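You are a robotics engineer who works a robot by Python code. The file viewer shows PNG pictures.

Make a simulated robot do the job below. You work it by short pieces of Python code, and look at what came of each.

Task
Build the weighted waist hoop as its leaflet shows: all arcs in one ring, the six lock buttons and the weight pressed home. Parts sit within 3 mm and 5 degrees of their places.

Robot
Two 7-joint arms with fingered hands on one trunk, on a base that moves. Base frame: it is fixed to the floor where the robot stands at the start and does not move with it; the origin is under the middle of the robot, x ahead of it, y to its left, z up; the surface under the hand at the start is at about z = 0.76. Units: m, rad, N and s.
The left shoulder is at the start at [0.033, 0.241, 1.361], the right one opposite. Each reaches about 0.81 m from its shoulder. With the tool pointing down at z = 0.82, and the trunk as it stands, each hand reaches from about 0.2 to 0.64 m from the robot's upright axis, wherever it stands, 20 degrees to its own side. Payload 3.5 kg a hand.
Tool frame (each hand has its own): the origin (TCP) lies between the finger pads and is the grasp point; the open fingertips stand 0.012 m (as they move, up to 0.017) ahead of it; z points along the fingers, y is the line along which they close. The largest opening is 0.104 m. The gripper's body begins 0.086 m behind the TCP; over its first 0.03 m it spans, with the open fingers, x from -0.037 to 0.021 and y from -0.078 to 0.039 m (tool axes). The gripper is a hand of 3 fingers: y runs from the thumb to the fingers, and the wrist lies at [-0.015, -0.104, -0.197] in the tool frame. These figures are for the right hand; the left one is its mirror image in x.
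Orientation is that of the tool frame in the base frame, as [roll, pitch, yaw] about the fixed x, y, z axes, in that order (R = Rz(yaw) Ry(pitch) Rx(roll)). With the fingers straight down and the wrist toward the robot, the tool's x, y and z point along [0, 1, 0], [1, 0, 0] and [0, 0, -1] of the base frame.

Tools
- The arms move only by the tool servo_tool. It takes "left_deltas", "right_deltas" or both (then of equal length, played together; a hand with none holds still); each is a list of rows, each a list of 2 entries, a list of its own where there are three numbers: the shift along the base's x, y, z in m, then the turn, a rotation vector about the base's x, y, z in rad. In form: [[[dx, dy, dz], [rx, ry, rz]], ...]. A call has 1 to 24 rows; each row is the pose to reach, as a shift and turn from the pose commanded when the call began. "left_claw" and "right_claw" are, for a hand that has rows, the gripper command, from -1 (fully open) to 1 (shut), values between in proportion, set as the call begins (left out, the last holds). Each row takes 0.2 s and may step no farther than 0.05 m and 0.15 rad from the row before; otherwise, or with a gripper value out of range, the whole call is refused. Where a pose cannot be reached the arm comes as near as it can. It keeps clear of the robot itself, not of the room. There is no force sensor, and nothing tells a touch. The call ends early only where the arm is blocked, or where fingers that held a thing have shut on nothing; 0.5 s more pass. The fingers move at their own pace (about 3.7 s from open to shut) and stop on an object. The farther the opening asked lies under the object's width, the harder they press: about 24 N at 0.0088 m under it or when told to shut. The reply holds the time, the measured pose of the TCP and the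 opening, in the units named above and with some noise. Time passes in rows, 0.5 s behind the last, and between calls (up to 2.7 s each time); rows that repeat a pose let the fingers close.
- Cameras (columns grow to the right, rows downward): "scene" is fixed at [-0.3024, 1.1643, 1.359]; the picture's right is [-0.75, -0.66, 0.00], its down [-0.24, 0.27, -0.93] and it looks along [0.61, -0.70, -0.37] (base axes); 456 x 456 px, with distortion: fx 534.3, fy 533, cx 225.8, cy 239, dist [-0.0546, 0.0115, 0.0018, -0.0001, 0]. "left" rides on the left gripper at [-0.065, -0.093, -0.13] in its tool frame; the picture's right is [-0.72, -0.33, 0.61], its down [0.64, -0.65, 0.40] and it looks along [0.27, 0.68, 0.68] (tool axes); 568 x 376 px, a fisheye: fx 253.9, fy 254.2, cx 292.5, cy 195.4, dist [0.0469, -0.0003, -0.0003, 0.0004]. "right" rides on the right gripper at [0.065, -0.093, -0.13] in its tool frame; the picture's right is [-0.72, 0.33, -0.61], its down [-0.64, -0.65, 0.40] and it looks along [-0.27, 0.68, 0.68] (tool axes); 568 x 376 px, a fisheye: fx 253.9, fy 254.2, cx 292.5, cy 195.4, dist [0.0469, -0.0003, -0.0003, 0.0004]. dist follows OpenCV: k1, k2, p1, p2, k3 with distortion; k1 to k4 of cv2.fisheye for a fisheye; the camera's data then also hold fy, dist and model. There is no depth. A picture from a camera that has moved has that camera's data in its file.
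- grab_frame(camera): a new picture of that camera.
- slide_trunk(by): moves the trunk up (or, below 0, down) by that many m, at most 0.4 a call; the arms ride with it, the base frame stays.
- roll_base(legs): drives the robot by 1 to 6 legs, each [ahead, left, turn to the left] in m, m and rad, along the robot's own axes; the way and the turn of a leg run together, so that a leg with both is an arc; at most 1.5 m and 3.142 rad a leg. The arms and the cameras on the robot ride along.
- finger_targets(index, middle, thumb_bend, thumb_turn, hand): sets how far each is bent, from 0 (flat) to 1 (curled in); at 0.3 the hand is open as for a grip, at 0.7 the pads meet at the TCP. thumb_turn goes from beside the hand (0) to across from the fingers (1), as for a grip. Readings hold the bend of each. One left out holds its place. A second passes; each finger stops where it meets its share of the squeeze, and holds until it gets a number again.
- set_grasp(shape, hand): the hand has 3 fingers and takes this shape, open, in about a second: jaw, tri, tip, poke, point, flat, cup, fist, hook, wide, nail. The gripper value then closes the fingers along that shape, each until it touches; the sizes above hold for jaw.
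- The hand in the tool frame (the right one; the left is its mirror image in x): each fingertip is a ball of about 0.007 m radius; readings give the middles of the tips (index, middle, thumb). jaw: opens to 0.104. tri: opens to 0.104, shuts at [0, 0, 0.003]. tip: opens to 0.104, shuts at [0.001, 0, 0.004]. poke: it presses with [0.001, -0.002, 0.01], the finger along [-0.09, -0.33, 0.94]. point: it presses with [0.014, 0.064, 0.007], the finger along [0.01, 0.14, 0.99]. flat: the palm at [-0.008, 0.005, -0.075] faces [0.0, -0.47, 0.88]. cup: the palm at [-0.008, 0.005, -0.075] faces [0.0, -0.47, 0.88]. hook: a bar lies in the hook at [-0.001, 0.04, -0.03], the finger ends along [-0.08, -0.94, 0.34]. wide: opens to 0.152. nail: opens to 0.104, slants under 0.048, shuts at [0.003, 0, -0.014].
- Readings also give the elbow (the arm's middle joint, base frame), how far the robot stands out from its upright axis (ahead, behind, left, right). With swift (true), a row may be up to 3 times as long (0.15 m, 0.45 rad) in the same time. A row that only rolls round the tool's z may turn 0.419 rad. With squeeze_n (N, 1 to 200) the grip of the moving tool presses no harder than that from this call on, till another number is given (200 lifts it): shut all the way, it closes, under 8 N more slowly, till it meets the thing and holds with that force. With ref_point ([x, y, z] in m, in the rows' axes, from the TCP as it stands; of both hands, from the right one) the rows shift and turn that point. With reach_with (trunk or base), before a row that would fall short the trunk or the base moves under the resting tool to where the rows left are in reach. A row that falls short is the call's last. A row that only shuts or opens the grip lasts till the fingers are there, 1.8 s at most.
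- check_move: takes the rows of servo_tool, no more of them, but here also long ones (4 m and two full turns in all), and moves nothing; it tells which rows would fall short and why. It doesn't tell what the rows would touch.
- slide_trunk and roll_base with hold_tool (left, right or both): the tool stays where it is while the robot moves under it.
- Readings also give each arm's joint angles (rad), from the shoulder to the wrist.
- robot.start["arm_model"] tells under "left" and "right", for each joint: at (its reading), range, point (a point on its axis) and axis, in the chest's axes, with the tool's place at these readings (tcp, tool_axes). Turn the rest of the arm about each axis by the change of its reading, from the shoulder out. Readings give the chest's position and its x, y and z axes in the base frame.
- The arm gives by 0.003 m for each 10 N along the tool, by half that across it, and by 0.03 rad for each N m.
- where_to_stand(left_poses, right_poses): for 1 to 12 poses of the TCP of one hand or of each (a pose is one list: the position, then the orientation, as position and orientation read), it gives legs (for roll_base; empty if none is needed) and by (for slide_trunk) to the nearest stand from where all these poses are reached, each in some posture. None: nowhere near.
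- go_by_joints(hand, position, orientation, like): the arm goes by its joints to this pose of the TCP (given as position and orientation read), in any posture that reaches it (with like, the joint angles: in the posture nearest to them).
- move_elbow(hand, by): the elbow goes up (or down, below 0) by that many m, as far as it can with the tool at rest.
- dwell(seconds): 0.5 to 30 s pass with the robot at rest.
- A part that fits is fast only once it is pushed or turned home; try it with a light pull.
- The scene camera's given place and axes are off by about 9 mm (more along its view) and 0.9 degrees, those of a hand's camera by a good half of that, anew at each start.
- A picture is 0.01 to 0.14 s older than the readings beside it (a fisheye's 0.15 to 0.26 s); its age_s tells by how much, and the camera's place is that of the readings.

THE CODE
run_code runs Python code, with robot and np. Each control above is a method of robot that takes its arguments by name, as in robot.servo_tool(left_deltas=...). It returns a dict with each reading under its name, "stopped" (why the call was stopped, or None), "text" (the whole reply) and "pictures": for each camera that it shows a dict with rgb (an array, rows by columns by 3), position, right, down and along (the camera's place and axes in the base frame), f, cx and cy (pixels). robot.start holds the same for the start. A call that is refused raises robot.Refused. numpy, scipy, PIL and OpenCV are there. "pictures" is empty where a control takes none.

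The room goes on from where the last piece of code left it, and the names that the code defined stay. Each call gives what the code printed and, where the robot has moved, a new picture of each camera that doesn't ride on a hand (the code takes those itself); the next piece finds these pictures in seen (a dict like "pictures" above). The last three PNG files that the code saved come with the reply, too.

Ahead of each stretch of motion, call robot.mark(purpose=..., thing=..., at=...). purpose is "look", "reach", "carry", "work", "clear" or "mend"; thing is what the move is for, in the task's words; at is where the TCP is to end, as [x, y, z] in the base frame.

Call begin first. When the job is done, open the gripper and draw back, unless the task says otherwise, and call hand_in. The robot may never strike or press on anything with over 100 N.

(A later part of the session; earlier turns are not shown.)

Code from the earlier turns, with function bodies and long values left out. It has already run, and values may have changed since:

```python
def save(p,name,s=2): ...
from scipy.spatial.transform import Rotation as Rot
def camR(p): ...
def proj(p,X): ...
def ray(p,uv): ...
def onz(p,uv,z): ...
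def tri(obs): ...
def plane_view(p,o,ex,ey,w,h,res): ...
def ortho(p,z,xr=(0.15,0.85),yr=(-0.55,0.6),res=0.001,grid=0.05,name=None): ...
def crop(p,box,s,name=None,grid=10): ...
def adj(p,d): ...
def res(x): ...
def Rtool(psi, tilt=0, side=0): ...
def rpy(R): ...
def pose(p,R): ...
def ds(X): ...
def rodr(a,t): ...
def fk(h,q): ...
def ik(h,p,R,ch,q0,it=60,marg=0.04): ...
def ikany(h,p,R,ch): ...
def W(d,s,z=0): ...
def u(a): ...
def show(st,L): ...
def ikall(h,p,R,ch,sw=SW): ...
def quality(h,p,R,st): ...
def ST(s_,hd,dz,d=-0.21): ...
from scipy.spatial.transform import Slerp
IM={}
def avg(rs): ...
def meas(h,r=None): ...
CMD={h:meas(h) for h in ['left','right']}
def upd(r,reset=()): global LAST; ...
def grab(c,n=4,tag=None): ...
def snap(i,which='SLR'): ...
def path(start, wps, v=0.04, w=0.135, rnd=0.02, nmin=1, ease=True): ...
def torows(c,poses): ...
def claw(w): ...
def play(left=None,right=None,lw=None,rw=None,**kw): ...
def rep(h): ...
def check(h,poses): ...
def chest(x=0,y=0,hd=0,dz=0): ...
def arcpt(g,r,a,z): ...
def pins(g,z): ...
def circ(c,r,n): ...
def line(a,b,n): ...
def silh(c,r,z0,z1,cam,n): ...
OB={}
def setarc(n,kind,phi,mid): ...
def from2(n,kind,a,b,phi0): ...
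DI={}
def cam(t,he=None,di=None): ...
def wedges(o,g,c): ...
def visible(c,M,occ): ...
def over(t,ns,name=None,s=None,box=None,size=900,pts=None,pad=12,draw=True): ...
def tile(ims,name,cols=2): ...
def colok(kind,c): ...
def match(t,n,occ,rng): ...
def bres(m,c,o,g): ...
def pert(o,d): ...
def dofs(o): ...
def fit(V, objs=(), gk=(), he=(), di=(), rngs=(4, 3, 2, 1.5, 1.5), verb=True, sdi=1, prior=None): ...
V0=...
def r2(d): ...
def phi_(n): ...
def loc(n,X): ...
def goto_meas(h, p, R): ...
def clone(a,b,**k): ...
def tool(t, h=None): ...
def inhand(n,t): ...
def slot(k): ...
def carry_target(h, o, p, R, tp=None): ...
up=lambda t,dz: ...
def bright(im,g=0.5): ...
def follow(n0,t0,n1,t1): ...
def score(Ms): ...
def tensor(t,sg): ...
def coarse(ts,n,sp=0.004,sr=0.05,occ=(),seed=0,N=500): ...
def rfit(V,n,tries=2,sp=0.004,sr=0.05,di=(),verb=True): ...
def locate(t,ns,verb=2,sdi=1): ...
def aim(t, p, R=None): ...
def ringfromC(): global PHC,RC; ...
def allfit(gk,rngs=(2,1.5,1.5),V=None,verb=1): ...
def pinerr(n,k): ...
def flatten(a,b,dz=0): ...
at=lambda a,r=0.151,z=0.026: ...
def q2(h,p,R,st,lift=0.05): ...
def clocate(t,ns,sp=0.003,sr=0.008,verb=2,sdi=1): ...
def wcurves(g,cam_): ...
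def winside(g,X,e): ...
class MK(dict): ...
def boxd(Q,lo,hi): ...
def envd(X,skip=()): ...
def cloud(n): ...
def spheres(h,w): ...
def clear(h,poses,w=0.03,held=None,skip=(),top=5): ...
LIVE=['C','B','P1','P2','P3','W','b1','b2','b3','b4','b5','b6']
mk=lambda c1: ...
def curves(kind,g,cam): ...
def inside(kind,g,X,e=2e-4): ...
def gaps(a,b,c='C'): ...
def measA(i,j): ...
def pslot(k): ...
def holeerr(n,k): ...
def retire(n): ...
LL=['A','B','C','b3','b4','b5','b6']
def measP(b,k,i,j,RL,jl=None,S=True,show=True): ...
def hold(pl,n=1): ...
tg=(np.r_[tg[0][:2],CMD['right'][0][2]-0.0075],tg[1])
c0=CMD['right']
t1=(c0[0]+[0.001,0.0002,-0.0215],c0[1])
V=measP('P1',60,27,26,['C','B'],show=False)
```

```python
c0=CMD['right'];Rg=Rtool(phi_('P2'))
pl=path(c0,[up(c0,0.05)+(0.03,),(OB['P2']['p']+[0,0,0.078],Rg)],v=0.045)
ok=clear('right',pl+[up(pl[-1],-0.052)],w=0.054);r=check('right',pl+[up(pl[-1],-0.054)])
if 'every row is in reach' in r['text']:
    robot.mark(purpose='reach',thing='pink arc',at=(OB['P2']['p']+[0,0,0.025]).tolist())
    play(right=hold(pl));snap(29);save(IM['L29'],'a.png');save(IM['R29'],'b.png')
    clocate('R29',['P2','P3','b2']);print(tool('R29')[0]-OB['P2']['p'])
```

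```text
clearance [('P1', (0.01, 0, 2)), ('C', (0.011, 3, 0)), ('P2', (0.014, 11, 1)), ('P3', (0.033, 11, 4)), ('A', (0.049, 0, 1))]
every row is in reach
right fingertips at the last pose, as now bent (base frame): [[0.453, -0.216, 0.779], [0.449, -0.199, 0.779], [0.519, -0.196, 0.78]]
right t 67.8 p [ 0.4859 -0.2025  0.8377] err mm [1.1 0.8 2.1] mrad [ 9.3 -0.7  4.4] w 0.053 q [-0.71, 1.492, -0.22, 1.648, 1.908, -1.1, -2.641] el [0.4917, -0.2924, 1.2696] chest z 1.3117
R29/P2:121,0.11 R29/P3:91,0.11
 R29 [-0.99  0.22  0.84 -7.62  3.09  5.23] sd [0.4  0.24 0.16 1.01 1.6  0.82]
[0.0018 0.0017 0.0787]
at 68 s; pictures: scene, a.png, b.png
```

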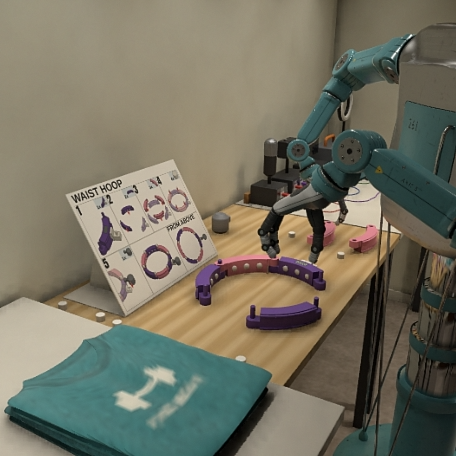

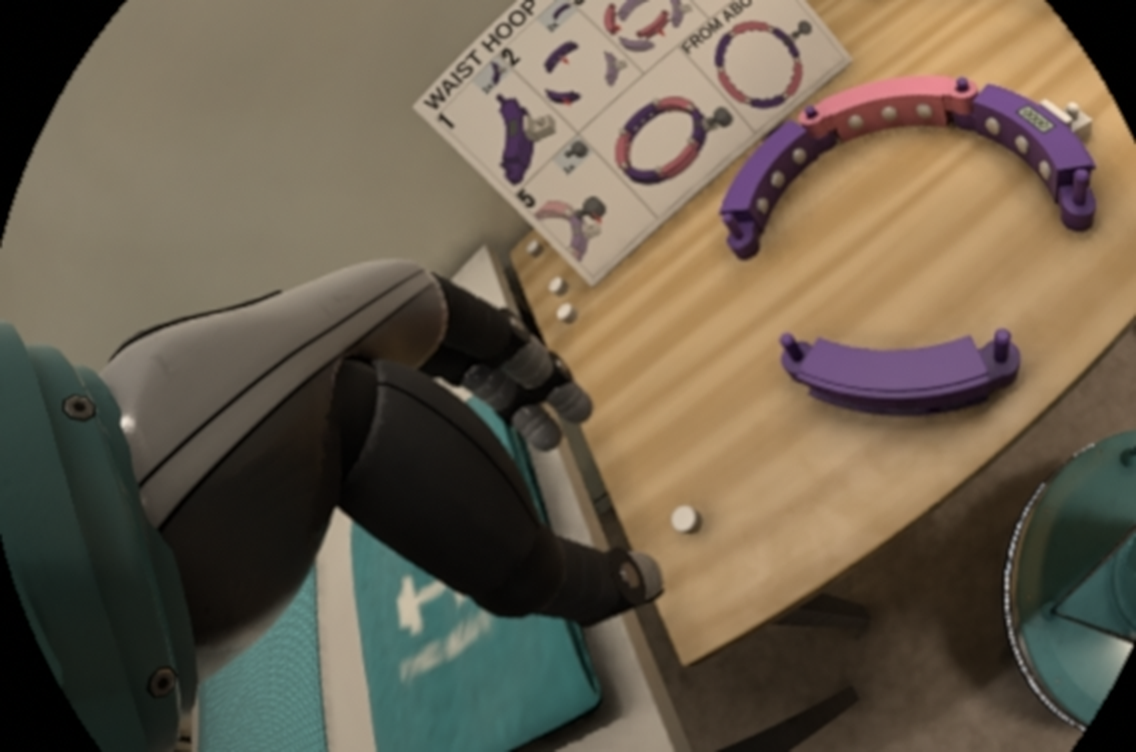

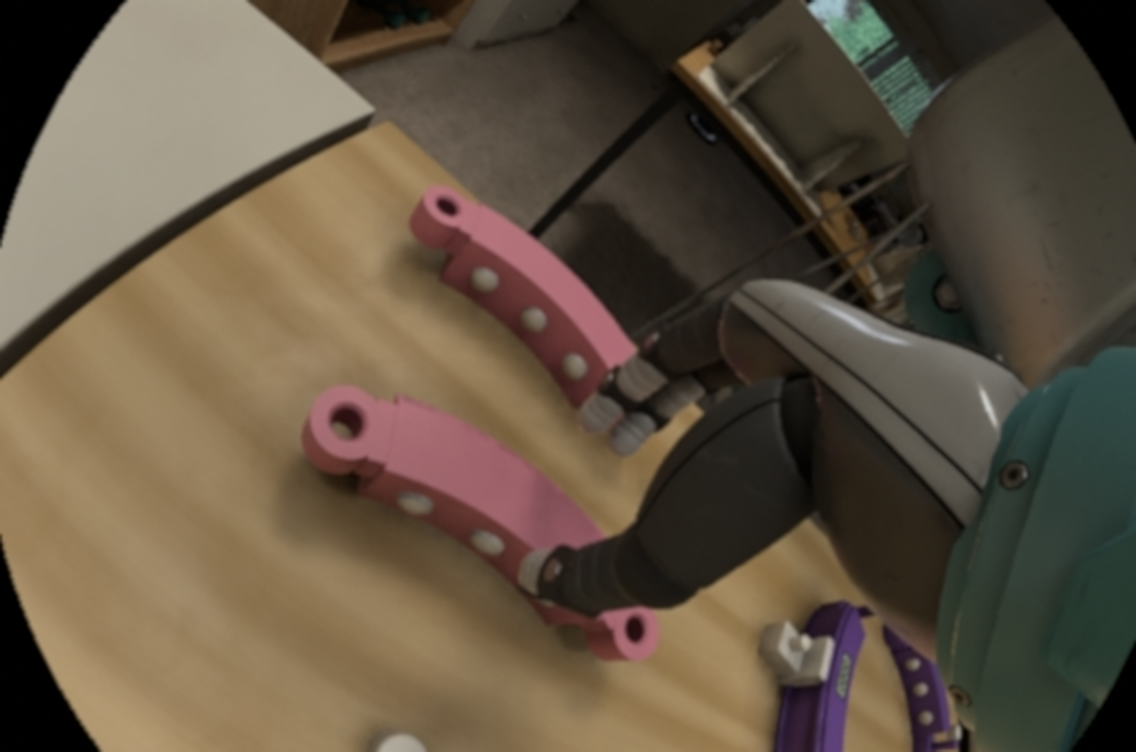

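```python
V0['R29']=['P2','P3','C','B'];clocate('R29',V0['R29'])
V0['L29']=list(LL);DI['L29']=DI['L28'].copy();V0['S29']=['A','B','C','P1'];V0['R28']=['C','B','P1']
tg=aim('R29',OB['P2']['p']+[0,0,0.0245],Rg)
pp,RR=pslot(300);tf=(pp+[0,0,0.0245],RR@OB['P2']['R'].T@Rg)
r=check('right',[tg]+path(tg,[up(tg,0.05),up(tf,0.07),tf]))
if 'every row is in reach' in r['text']:
    play(right=path(CMD['right'],[tg],v=0.03))
    r=play(right=[tg],rw=0);print(r['right_fingertips'],r['right_bend'])
    snap(30,'R');clone('P2','P2_30',flat=False);clocate('R30',['P3','C','B'])
    rfit({'R30':['P2_30','P3','C','B']},'P2_30',di=['R30'],verb=2);print(inhand('P2_30','R30'))
    over('R30',['P2_30'],'a.png',size=1200);
```

```text
R29/P2:120,0.11 R29/P3:91,0.12 R29/C:30,0.11 R29/B:53,0.12
 R29 [-0.79  0.28  0.85 -7.53  2.31  5.79] sd [0.24 0.18 0.14 0.73 0.87 0.47]
every row is in reach
right fingertips at the last pose, as now bent (base frame): [[0.244, 0.124, 0.78], [0.236, 0.139, 0.78], [0.302, 0.162, 0.781]]
right t 69.0 p [ 0.4832 -0.2039  0.7833] err mm [0.1 1.1 1.9] mrad [ 4.2 -0.7  0.4] w 0.053 q [-0.417, 1.203, -0.342, 1.456, 1.653, -1.271, -2.653] el [0.455, -0.2988, 1.1967] chest z 1.3117
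right t 71.2 p [ 0.4833 -0.2041  0.7836] err mm [0.2 0.9 2.2] mrad [ 4.2 -0.7  0.4] w 0.0226 q [-0.419, 1.204, -0.34, 1.457, 1.653, -1.269, -2.651] el [0.456, -0.2976, 1.1918] chest z 1.3117
[[0.0041, 0.0163, 0.0042], [-0.0106, 0.0165, 0.0036], [0.0, -0.0271, 0.0029]] [0.63, 0.63, 0.55, 1.0]
R30/P3:109,0.12 R30/C:16,0.33 R30/B:2,0.15
 R30 [-0.62 -0.29  0.39  0.11 -5.22 -5.26] sd [0.6  0.53 0.4  1.75 2.16 1.51]
R30/P2_30:136,0.11 R30/P3:109,0.12 R30/C:15,0.34 R30/B:2,0.12
P2_30 [ 0.4857 -0.2024  0.7584] [   0.32    0.26 -168.92] sd [0.46 0.29 0.31 2.5  5.12 2.75]
 R30 [-0.61 -0.28  0.41  0.18 -5.26 -5.27] sd [0.62 0.53 0.41 1.76 2.23 1.56]
(array([-0.0022, -0.0026,  0.0242]), array([[-0.0173,  0.9998, -0.0097],
       [ 0.9998,  0.0173, -0.0018],
       [-0.0017, -0.0097, -1.    ]]))
at 71 s; pictures: scene, a.png
```

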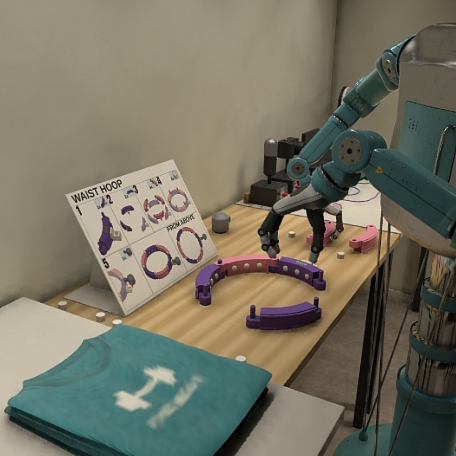

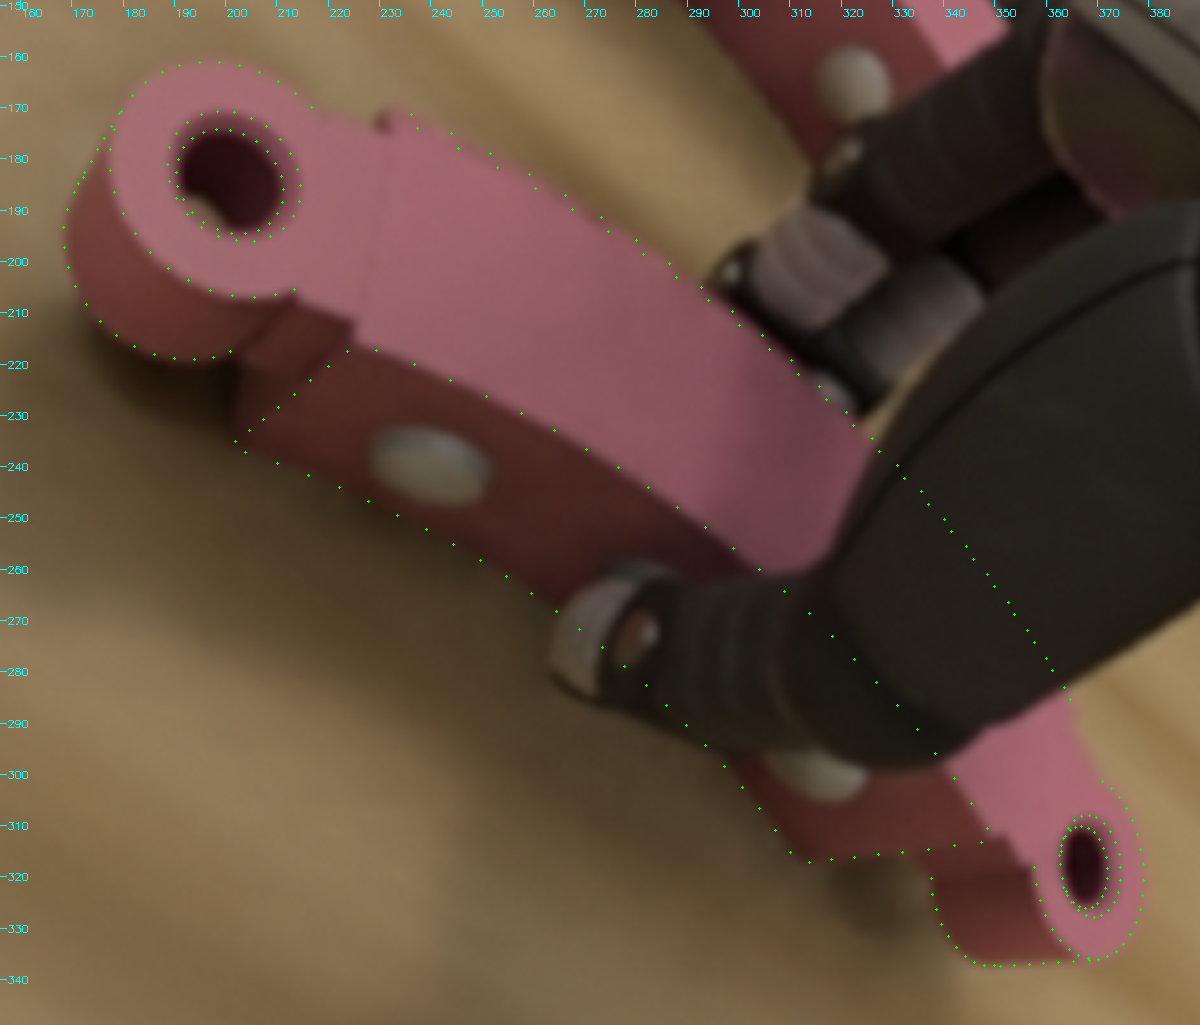

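```python
retire('P2')
tg=carry_target('right',OB['P2_30'],*pslot(300),tp=tool('R30')[0]);c0=CMD['right']
pl=path(c0,[up(c0,0.06)+(0.03,),up(tg,0.072),up(tg,0.037)+(0.015,)],v=0.045)
ok=clear('right',pl,held=('P2_30','R30'));r=check('right',pl+[tg])
if 'every row is in reach' in r['text'] and ok>0.003:
    robot.mark(purpose='carry',thing='pink arc',at=tg[0].tolist())
    play(right=hold(pl));snap(31);save(IM['L31'],'b.png');save(IM['R31'],'c.png')
    V=measP('P2',300,31,30,['C','B'],jl=29)
```

```text
clearance [('B', (0.011, 15, 148)), ('C', (0.011, 15, 211)), ('P3', (0.044, 0, 4)), ('b2', (0.051, 5, 83)), ('b1', (0.07, 0, 10))]
every row is in reach
right fingertips at the last pose, as now bent (base frame): [[0.258, 0.131, 0.778], [0.25, 0.144, 0.778], [0.293, 0.155, 0.779]]
right t 74.8 p [0.2696 0.1444 0.8191] err mm [-0.3  2.6  1.5] mrad [4.7 4.9 0.9] w 0.0219 q [0.454, 0.419, -0.967, 1.62, 1.194, -1.677, -1.817] el [0.4066, -0.0678, 1.0539] chest z 1.3122
L31/P2_31:80,0.19 L31/A:93,0.11 L31/B:103,0.08 L31/C:4,0.29 L31/b3:42,0.20 L31/b4:43,0.13 L31/b5:39,0.10 L31/b6:44,0.12 L31/P1:54,0.12 R31/P2_31:154,0.16 R31/C:64,0.45 R31/B:68,0.20 S31/P2_31:72,0.19 S31/A:122,0.14 S31/B:112,0.11 S31/C:101,0.12 S31/P1:113,0.15
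P2_31 [0.2709 0.1466 0.7943] [   0.13    0.36 -148.12] sd [0.15 0.11 0.2  2.6  3.13 1.5 ]
[[-5.8  -0.3  36.63]
 [ 3.07  5.97 36.97]]
in hand [-0.0009 -0.0025  0.0241] [-179.2113   -0.3892   86.6841]
at 75 s; pictures: scene, b.png, c.png, a.png
```

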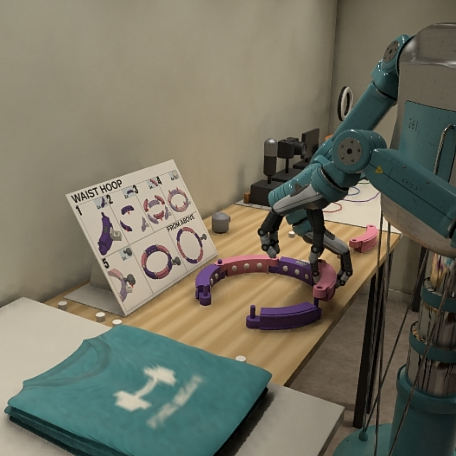

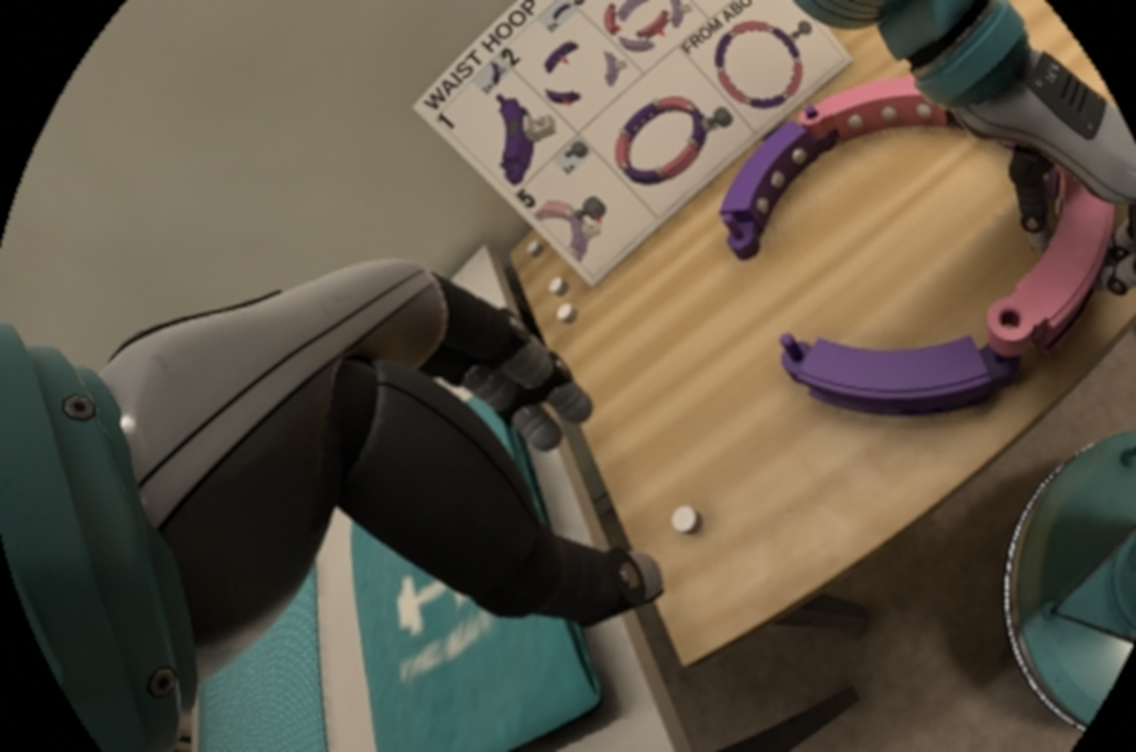

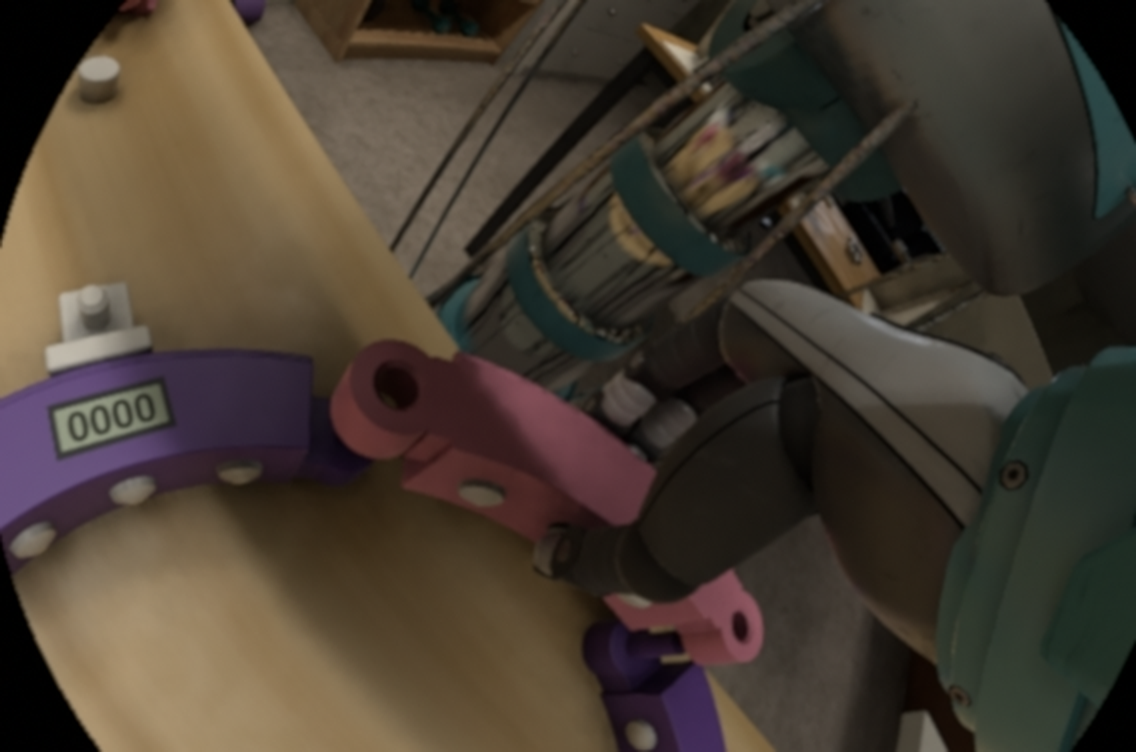

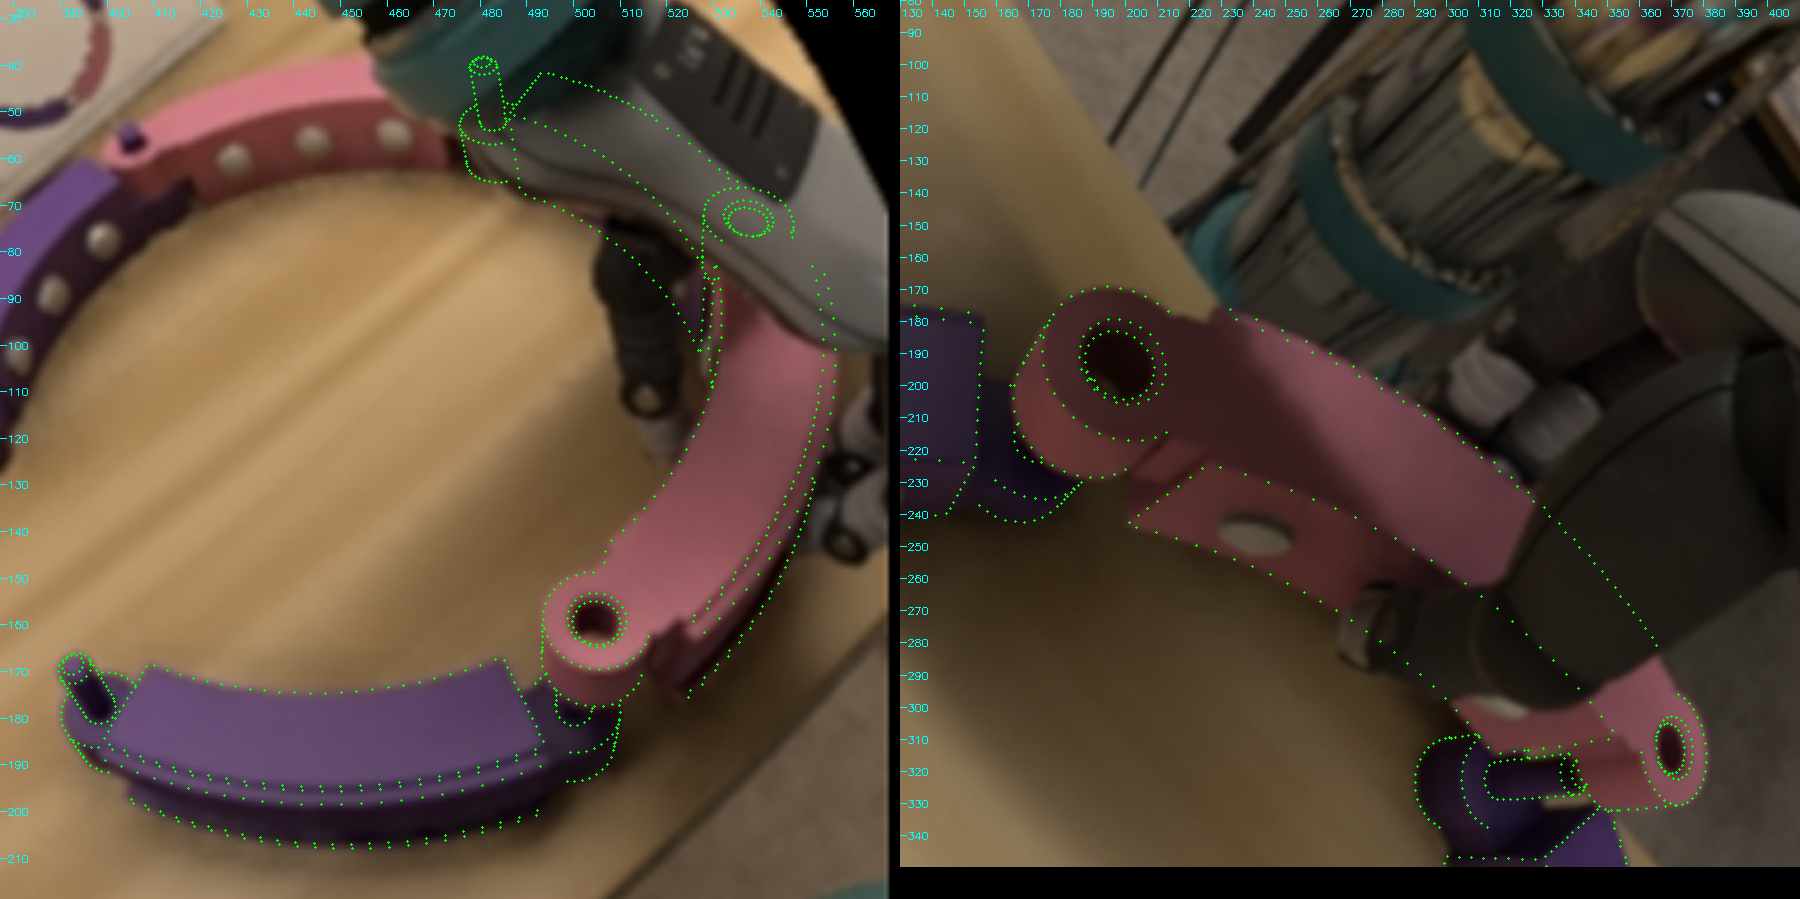

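```python
V['R31'].append('b2');V0.update(V)
def refit(ns,ts,verb=1):
    V={t:V0[t] for t in ts};Ms=fit(V,ns,di=[t for t in V if t[0]!='S'],sdi=2,rngs=(2,1.5,1.5),verb=0)
    print(' '.join('%s/%s:%d,%.2f'%(m['t'],m['n'],len(m['r']),np.median(abs(m['r']))) for m in Ms if np.median(abs(m['r']))>0.22 and len(m['r'])>15))
    for n in ns:print(n,OB[n]['p'],np.round(np.degrees(rpy(OB[n]['R'])),2))
refit(['A','B','C','P1','P2_31'],['R28','R29','L29','S29','L31','R31','S31']);print(gaps('A','B'),holeerr('P2_31',300))
tg=up(carry_target('right',OB['P2_31'],*pslot(300),tp=tool('R31')[0]),0.0335)
play(right=hold(path(CMD['right'],[tg],v=0.01,w=0.06)));snap(32)
V=measP('P2',300,32,31,['C','B','b2']);V0.update(V)
```

```text
R31/C:63,0.45
A [0.5379 0.2847 0.7576] [ 0.    0.   28.88]
B [0.2773 0.2959 0.7576] [  0.     0.   147.52]
C [0.3991 0.0644 0.7576] [  0.     0.   -91.92]
P1 [0.533  0.1348 0.7576] [  0.    0.  -32.9]
P2_31 [0.2708 0.1465 0.7943] [   0.12    0.24 -148.16]
[ 0.07 -1.51  1.07] [[-5.77 -0.25 36.65]
 [ 3.08  6.05 36.95]]
right t 76.0 p [0.2711 0.1409 0.8155] err mm [0.7 0.7 1.1] mrad [ 5.6 -0.9  2.4] w 0.0217 q [0.428, 0.435, -0.944, 1.63, 1.19, -1.644, -1.777] el [0.4061, -0.0804, 1.0529] chest z 1.3122
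L32/P2_32:72,0.14 L32/A:91,0.11 L32/B:119,0.08 L32/C:10,0.17 L32/b3:42,0.15 L32/b4:43,0.21 L32/b5:39,0.11 L32/b6:44,0.11 L32/P1:61,0.10 R32/P2_32:151,0.15 R32/C:77,0.29 R32/B:39,0.26 R32/b2:5,0.09 S32/P2_32:74,0.19 S32/A:119,0.13 S32/B:114,0.10 S32/C:99,0.11 S32/P1:112,0.14
P2_32 [0.2722 0.144  0.7905] [  -0.37    0.1  -155.72] sd [0.14 0.11 0.18 2.37 3.25 1.37]
[[ 5.75 -0.55 33.38]
 [-2.92 -3.59 32.4 ]]
in hand [-0.0028 -0.0021  0.0233] [-179.7258   -0.0084   90.2435]
at 76 s; pictures: scene, a.png
```

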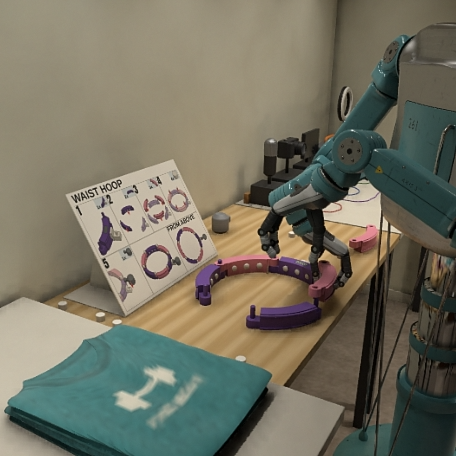

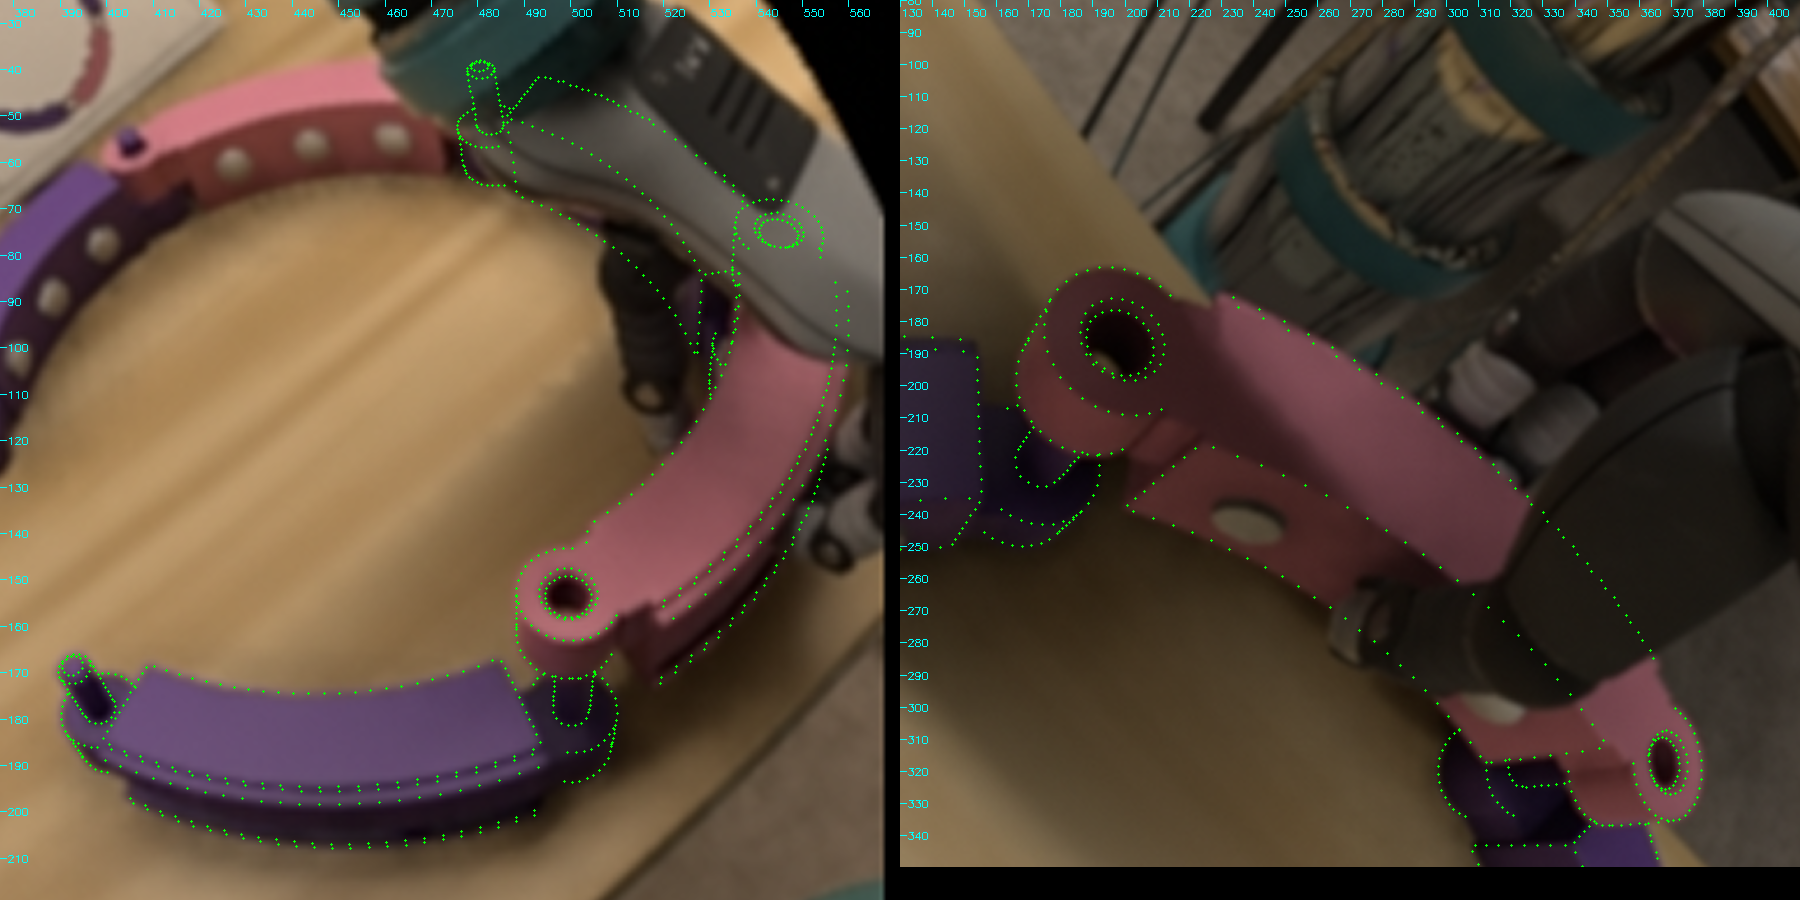

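```python
print(IM['R30']['st']['right_fingertips'],IM['R31']['st']['right_fingertips'],IM['R32']['st']['right_fingertips'])
for i in (33,34):
    r=upd(robot.dwell(seconds=0.5));print(r['right_fingertips']);snap(i);V=measP('P2',300,i,i-1,['C','B','b2'],show=False)
```

```text
[[0.0041, 0.0163, 0.0042], [-0.0106, 0.0165, 0.0036], [0.0, -0.0271, 0.0029]] [[0.0072, 0.0148, 0.0037], [-0.012, 0.0161, 0.0042], [-0.0014, -0.0266, 0.0036]] [[0.0072, 0.0148, 0.0037], [-0.012, 0.0161, 0.0042], [0.0014, -0.0267, 0.003]]
[[0.0072, 0.0148, 0.0037], [-0.012, 0.0161, 0.0042], [0.0014, -0.0267, 0.003]]
L33/P2_33:73,0.12 L33/A:90,0.11 L33/B:122,0.09 L33/C:17,0.14 L33/b3:43,0.18 L33/b4:43,0.22 L33/b5:39,0.09 L33/b6:43,0.10 L33/P1:64,0.10 R33/P2_33:151,0.14 R33/C:75,0.26 R33/B:37,0.21 R33/b2:5,0.21 S33/P2_33:74,0.24 S33/A:119,0.13 S33/B:114,0.11 S33/C:97,0.10 S33/P1:113,0.14
P2_33 [0.2723 0.1435 0.7905] [  -0.32    0.11 -155.66] sd [0.14 0.1  0.18 2.32 3.23 1.35]
[[ 5.76 -1.09 33.36]
 [-2.76 -4.07 32.51]]
in hand [-0.0028 -0.0022  0.0232] [-179.6949   -0.0155   90.18  ]
[[0.0072, 0.0148, 0.0037], [-0.012, 0.0161, 0.0042], [0.0014, -0.0267, 0.003]]
L34/P2_34:72,0.16 L34/A:89,0.12 L34/B:121,0.10 L34/C:15,0.18 L34/b3:43,0.16 L34/b4:43,0.19 L34/b5:39,0.13 L34/b6:44,0.12 L34/P1:60,0.09 R34/P2_34:153,0.14 R34/C:79,0.28 R34/B:38,0.23 R34/b2:6,0.49 S34/P2_34:74,0.24 S34/A:119,0.13 S34/B:114,0.10 S34/C:99,0.11 S34/P1:113,0.14
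P2_34 [0.2723 0.1436 0.7905] [  -0.35    0.09 -155.66] sd [0.14 0.1  0.18 2.32 3.2  1.35]
[[ 5.8  -1.04 33.4 ]
 [-2.74 -4.02 32.48]]
in hand [-0.0028 -0.0022  0.0232] [-179.7032    0.0007   90.1921]
at 77 s; pictures: scene
```

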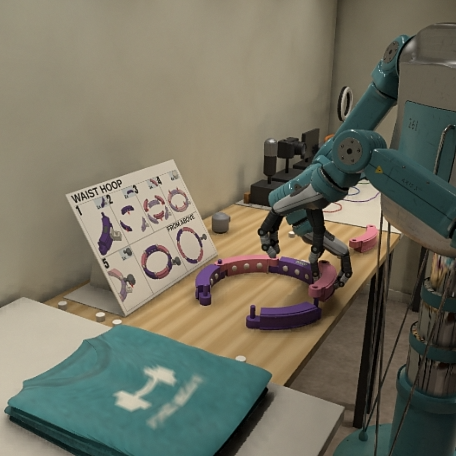

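```python
def smooth(c0,t1,n):
    S=Slerp([0,1],Rot.from_matrix([c0[1],t1[1]]));o=[]
    for k in range(1,n+1):
        f=0.5-0.5*np.cos(np.pi*k/n);o.append((c0[0]+(t1[0]-c0[0])*f,S(f).as_matrix()))
    return o
tg=up(carry_target('right',OB['P2_34'],*pslot(300),tp=tool('R34')[0]),0.0325)
r=play(right=smooth(CMD['right'],tg,5));print(r['right_fingertips']);snap(35)
V=measP('P2',300,35,34,['C','B','b2'])
```

```text
right t 78.2 p [0.2699 0.1422 0.8152] err mm [0.3 0.5 1.2] mrad [ 2.8  0.6 -2. ] w 0.0218 q [0.452, 0.414, -0.967, 1.602, 1.192, -1.672, -1.812] el [0.4056, -0.0665, 1.0521] chest z 1.3122
[[0.0072, 0.0148, 0.0037], [-0.0105, 0.0165, 0.0041], [-0.0008, -0.027, 0.0025]]
L35/P2_35:69,0.16 L35/A:92,0.12 L35/B:109,0.10 L35/C:9,0.30 L35/b3:42,0.20 L35/b4:43,0.16 L35/b5:39,0.11 L35/b6:43,0.11 L35/P1:51,0.11 R35/P2_35:148,0.17 R35/C:59,0.42 R35/B:57,0.26 R35/b2:22,0.16 S35/P2_35:80,0.24 S35/A:119,0.13 S35/B:113,0.11 S35/C:99,0.10 S35/P1:113,0.15
P2_35 [0.2713 0.1446 0.7906] [  -0.01   -0.63 -151.24] sd [0.14 0.11 0.17 2.32 2.98 1.35]
[[-0.96 -0.96 32.79]
 [ 0.91  1.26 32.77]]
in hand [-0.0028 -0.0041  0.0248] [-179.8552    0.0303   88.7513]
at 78 s; pictures: scene, a.png
```

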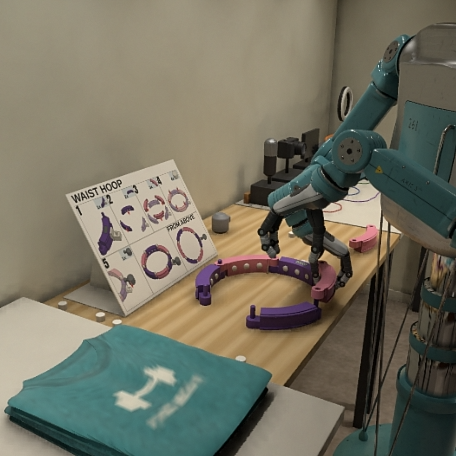

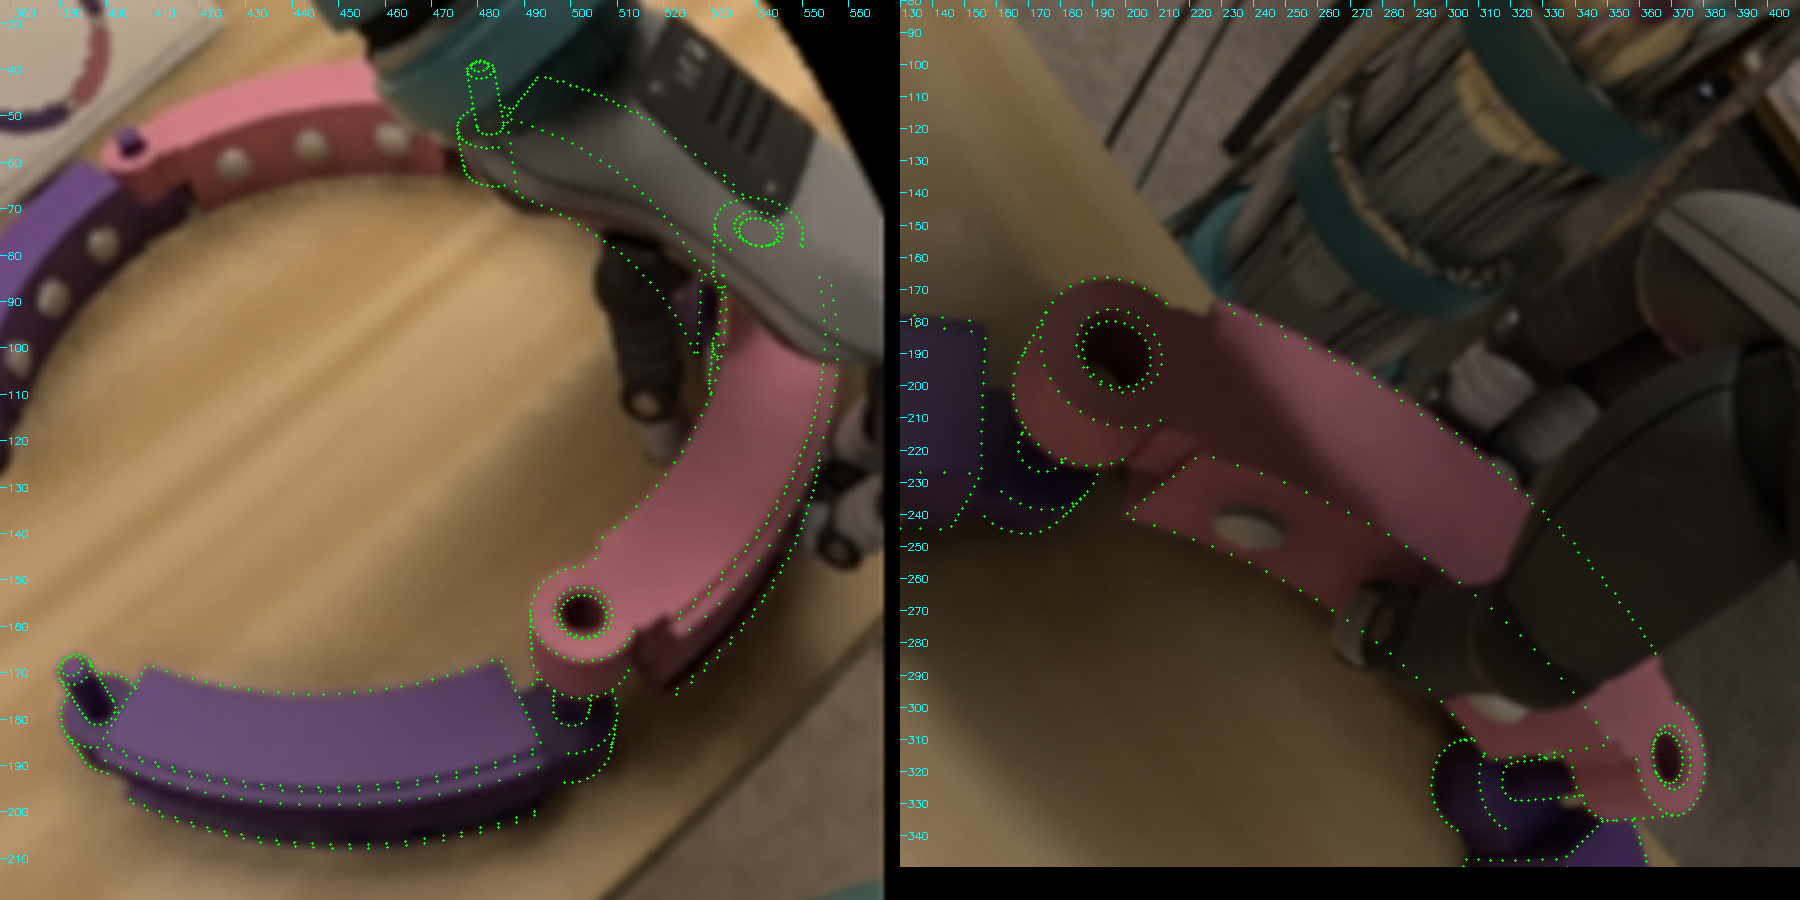

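```python
c0=CMD['right'];R1_=Rot.from_euler('z',-0.3,degrees=True).as_matrix()@c0[1]
r=play(right=[(c0[0]+[0,0,-z],R1_) for z in(0.004,0.008,0.012,0.012)]);print(r['right_fingertips']);snap(36)
V=measP('P2',300,36,35,['C','B','b2'])
```

```text
right t 79.0 p [0.2699 0.1413 0.805 ] err mm [ 0.3 -0.4  3. ] mrad [2.8 0.6 2.2] w 0.0218 q [0.449, 0.405, -0.976, 1.562, 1.182, -1.649, -1.84] el [0.4024, -0.0649, 1.0491] chest z 1.3122
[[0.0072, 0.0148, 0.0037], [-0.0105, 0.0165, 0.0041], [-0.0001, -0.0267, 0.0029]]
L36/P2_36:69,0.09 L36/A:88,0.14 L36/B:100,0.10 L36/C:4,0.40 L36/b3:42,0.17 L36/b4:43,0.17 L36/b5:39,0.15 L36/b6:43,0.10 L36/P1:46,0.10 R36/P2_36:154,0.14 R36/C:73,0.37 R36/B:46,0.20 R36/b2:11,0.08 S36/P2_36:88,0.44 S36/A:119,0.13 S36/B:106,0.11 S36/C:91,0.11 S36/P1:110,0.15
P2_36 [0.2716 0.1444 0.7814] [   2.41   -0.42 -151.69] sd [0.14 0.1  0.17 2.31 3.03 1.3 ]
[[-0.48 -0.4  20.51]
 [ 0.33  1.39 26.85]]
in hand [-0.0016 -0.0037  0.0255] [-177.2686    0.1155   89.3761]
at 79 s; pictures: scene, a.png
```

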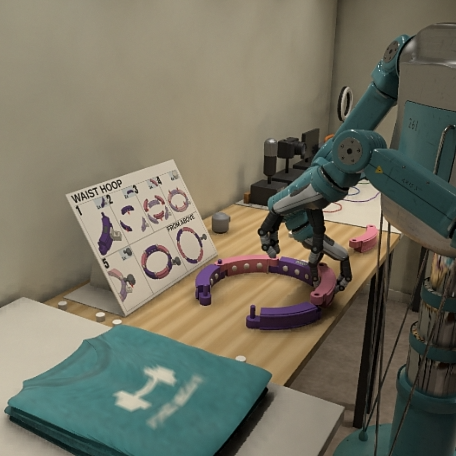

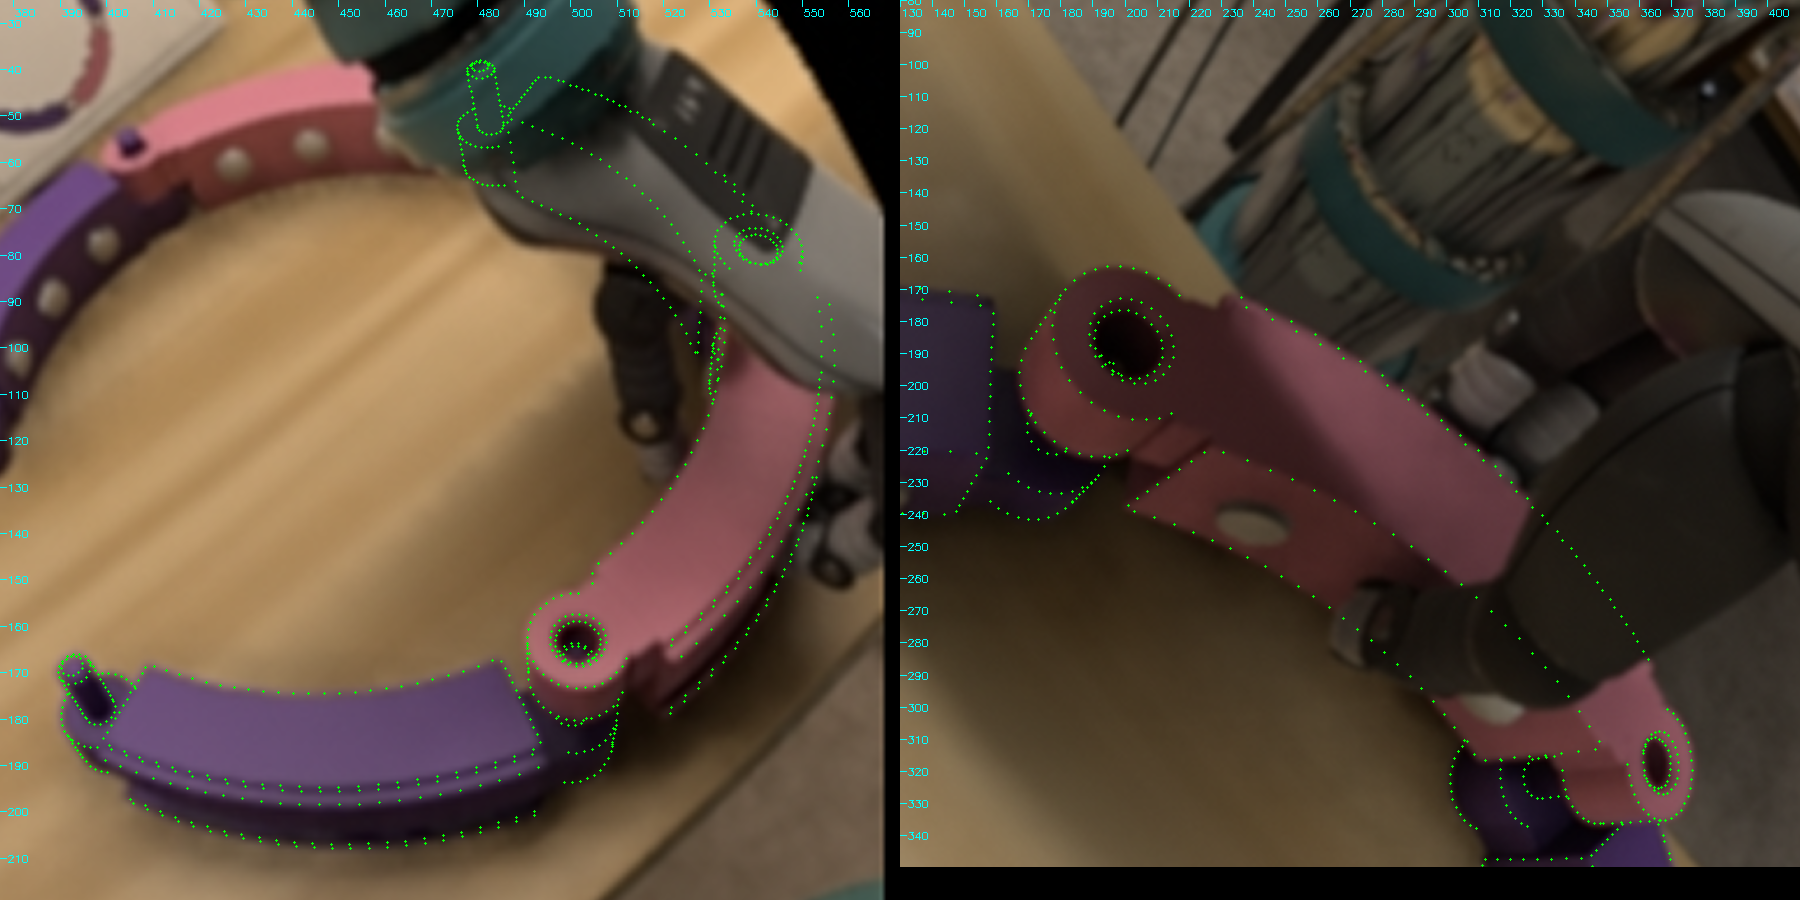

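```python
c0=CMD['right'];o=OB['P2_36'];D=Rot.from_rotvec(-np.radians(2.0)*o['R'][:,0]).as_matrix()
t1=(c0[0]+0.0011*o['R'][:,1]+[0,0,-0.003],D@c0[1])
r=play(right=hold(smooth(c0,t1,3)));print(r['right_fingertips']);snap(37)
V=measP('P2',300,37,36,['C','B','b2'])
```

```text
right t 80.0 p [0.2701 0.1414 0.7997] err mm [-0.   0.7  0.6] mrad [4.4 6.5 4.7] w 0.0219 q [0.431, 0.419, -0.965, 1.566, 1.189, -1.618, -1.88] el [0.4035, -0.0717, 1.0519] chest z 1.3122
[[0.0072, 0.0148, 0.0037], [-0.0105, 0.0165, 0.0041], [-0.0001, -0.0267, 0.0029]]
L37/P2_37:71,0.13 L37/A:91,0.12 L37/B:99,0.13 L37/C:1,0.23 L37/b3:42,0.17 L37/b4:43,0.16 L37/b5:39,0.10 L37/b6:44,0.10 L37/P1:46,0.08 R37/P2_37:145,0.14 R37/C:64,0.33 R37/B:40,0.27 R37/b2:3,0.17 S37/P2_37:74,0.17 S37/A:119,0.13 S37/B:109,0.14 S37/C:88,0.11 S37/P1:111,0.14
P2_37 [0.271  0.1452 0.7761] [  -2.19   -0.53 -151.76] sd [0.16 0.11 0.19 2.66 3.4  1.51]
[[-0.11 -0.97 21.2 ]
 [ 0.44  0.66 15.43]]
in hand [-0.0039 -0.002   0.0251] [179.9028   0.0121  89.6665]
at 80 s; pictures: scene, a.png
```

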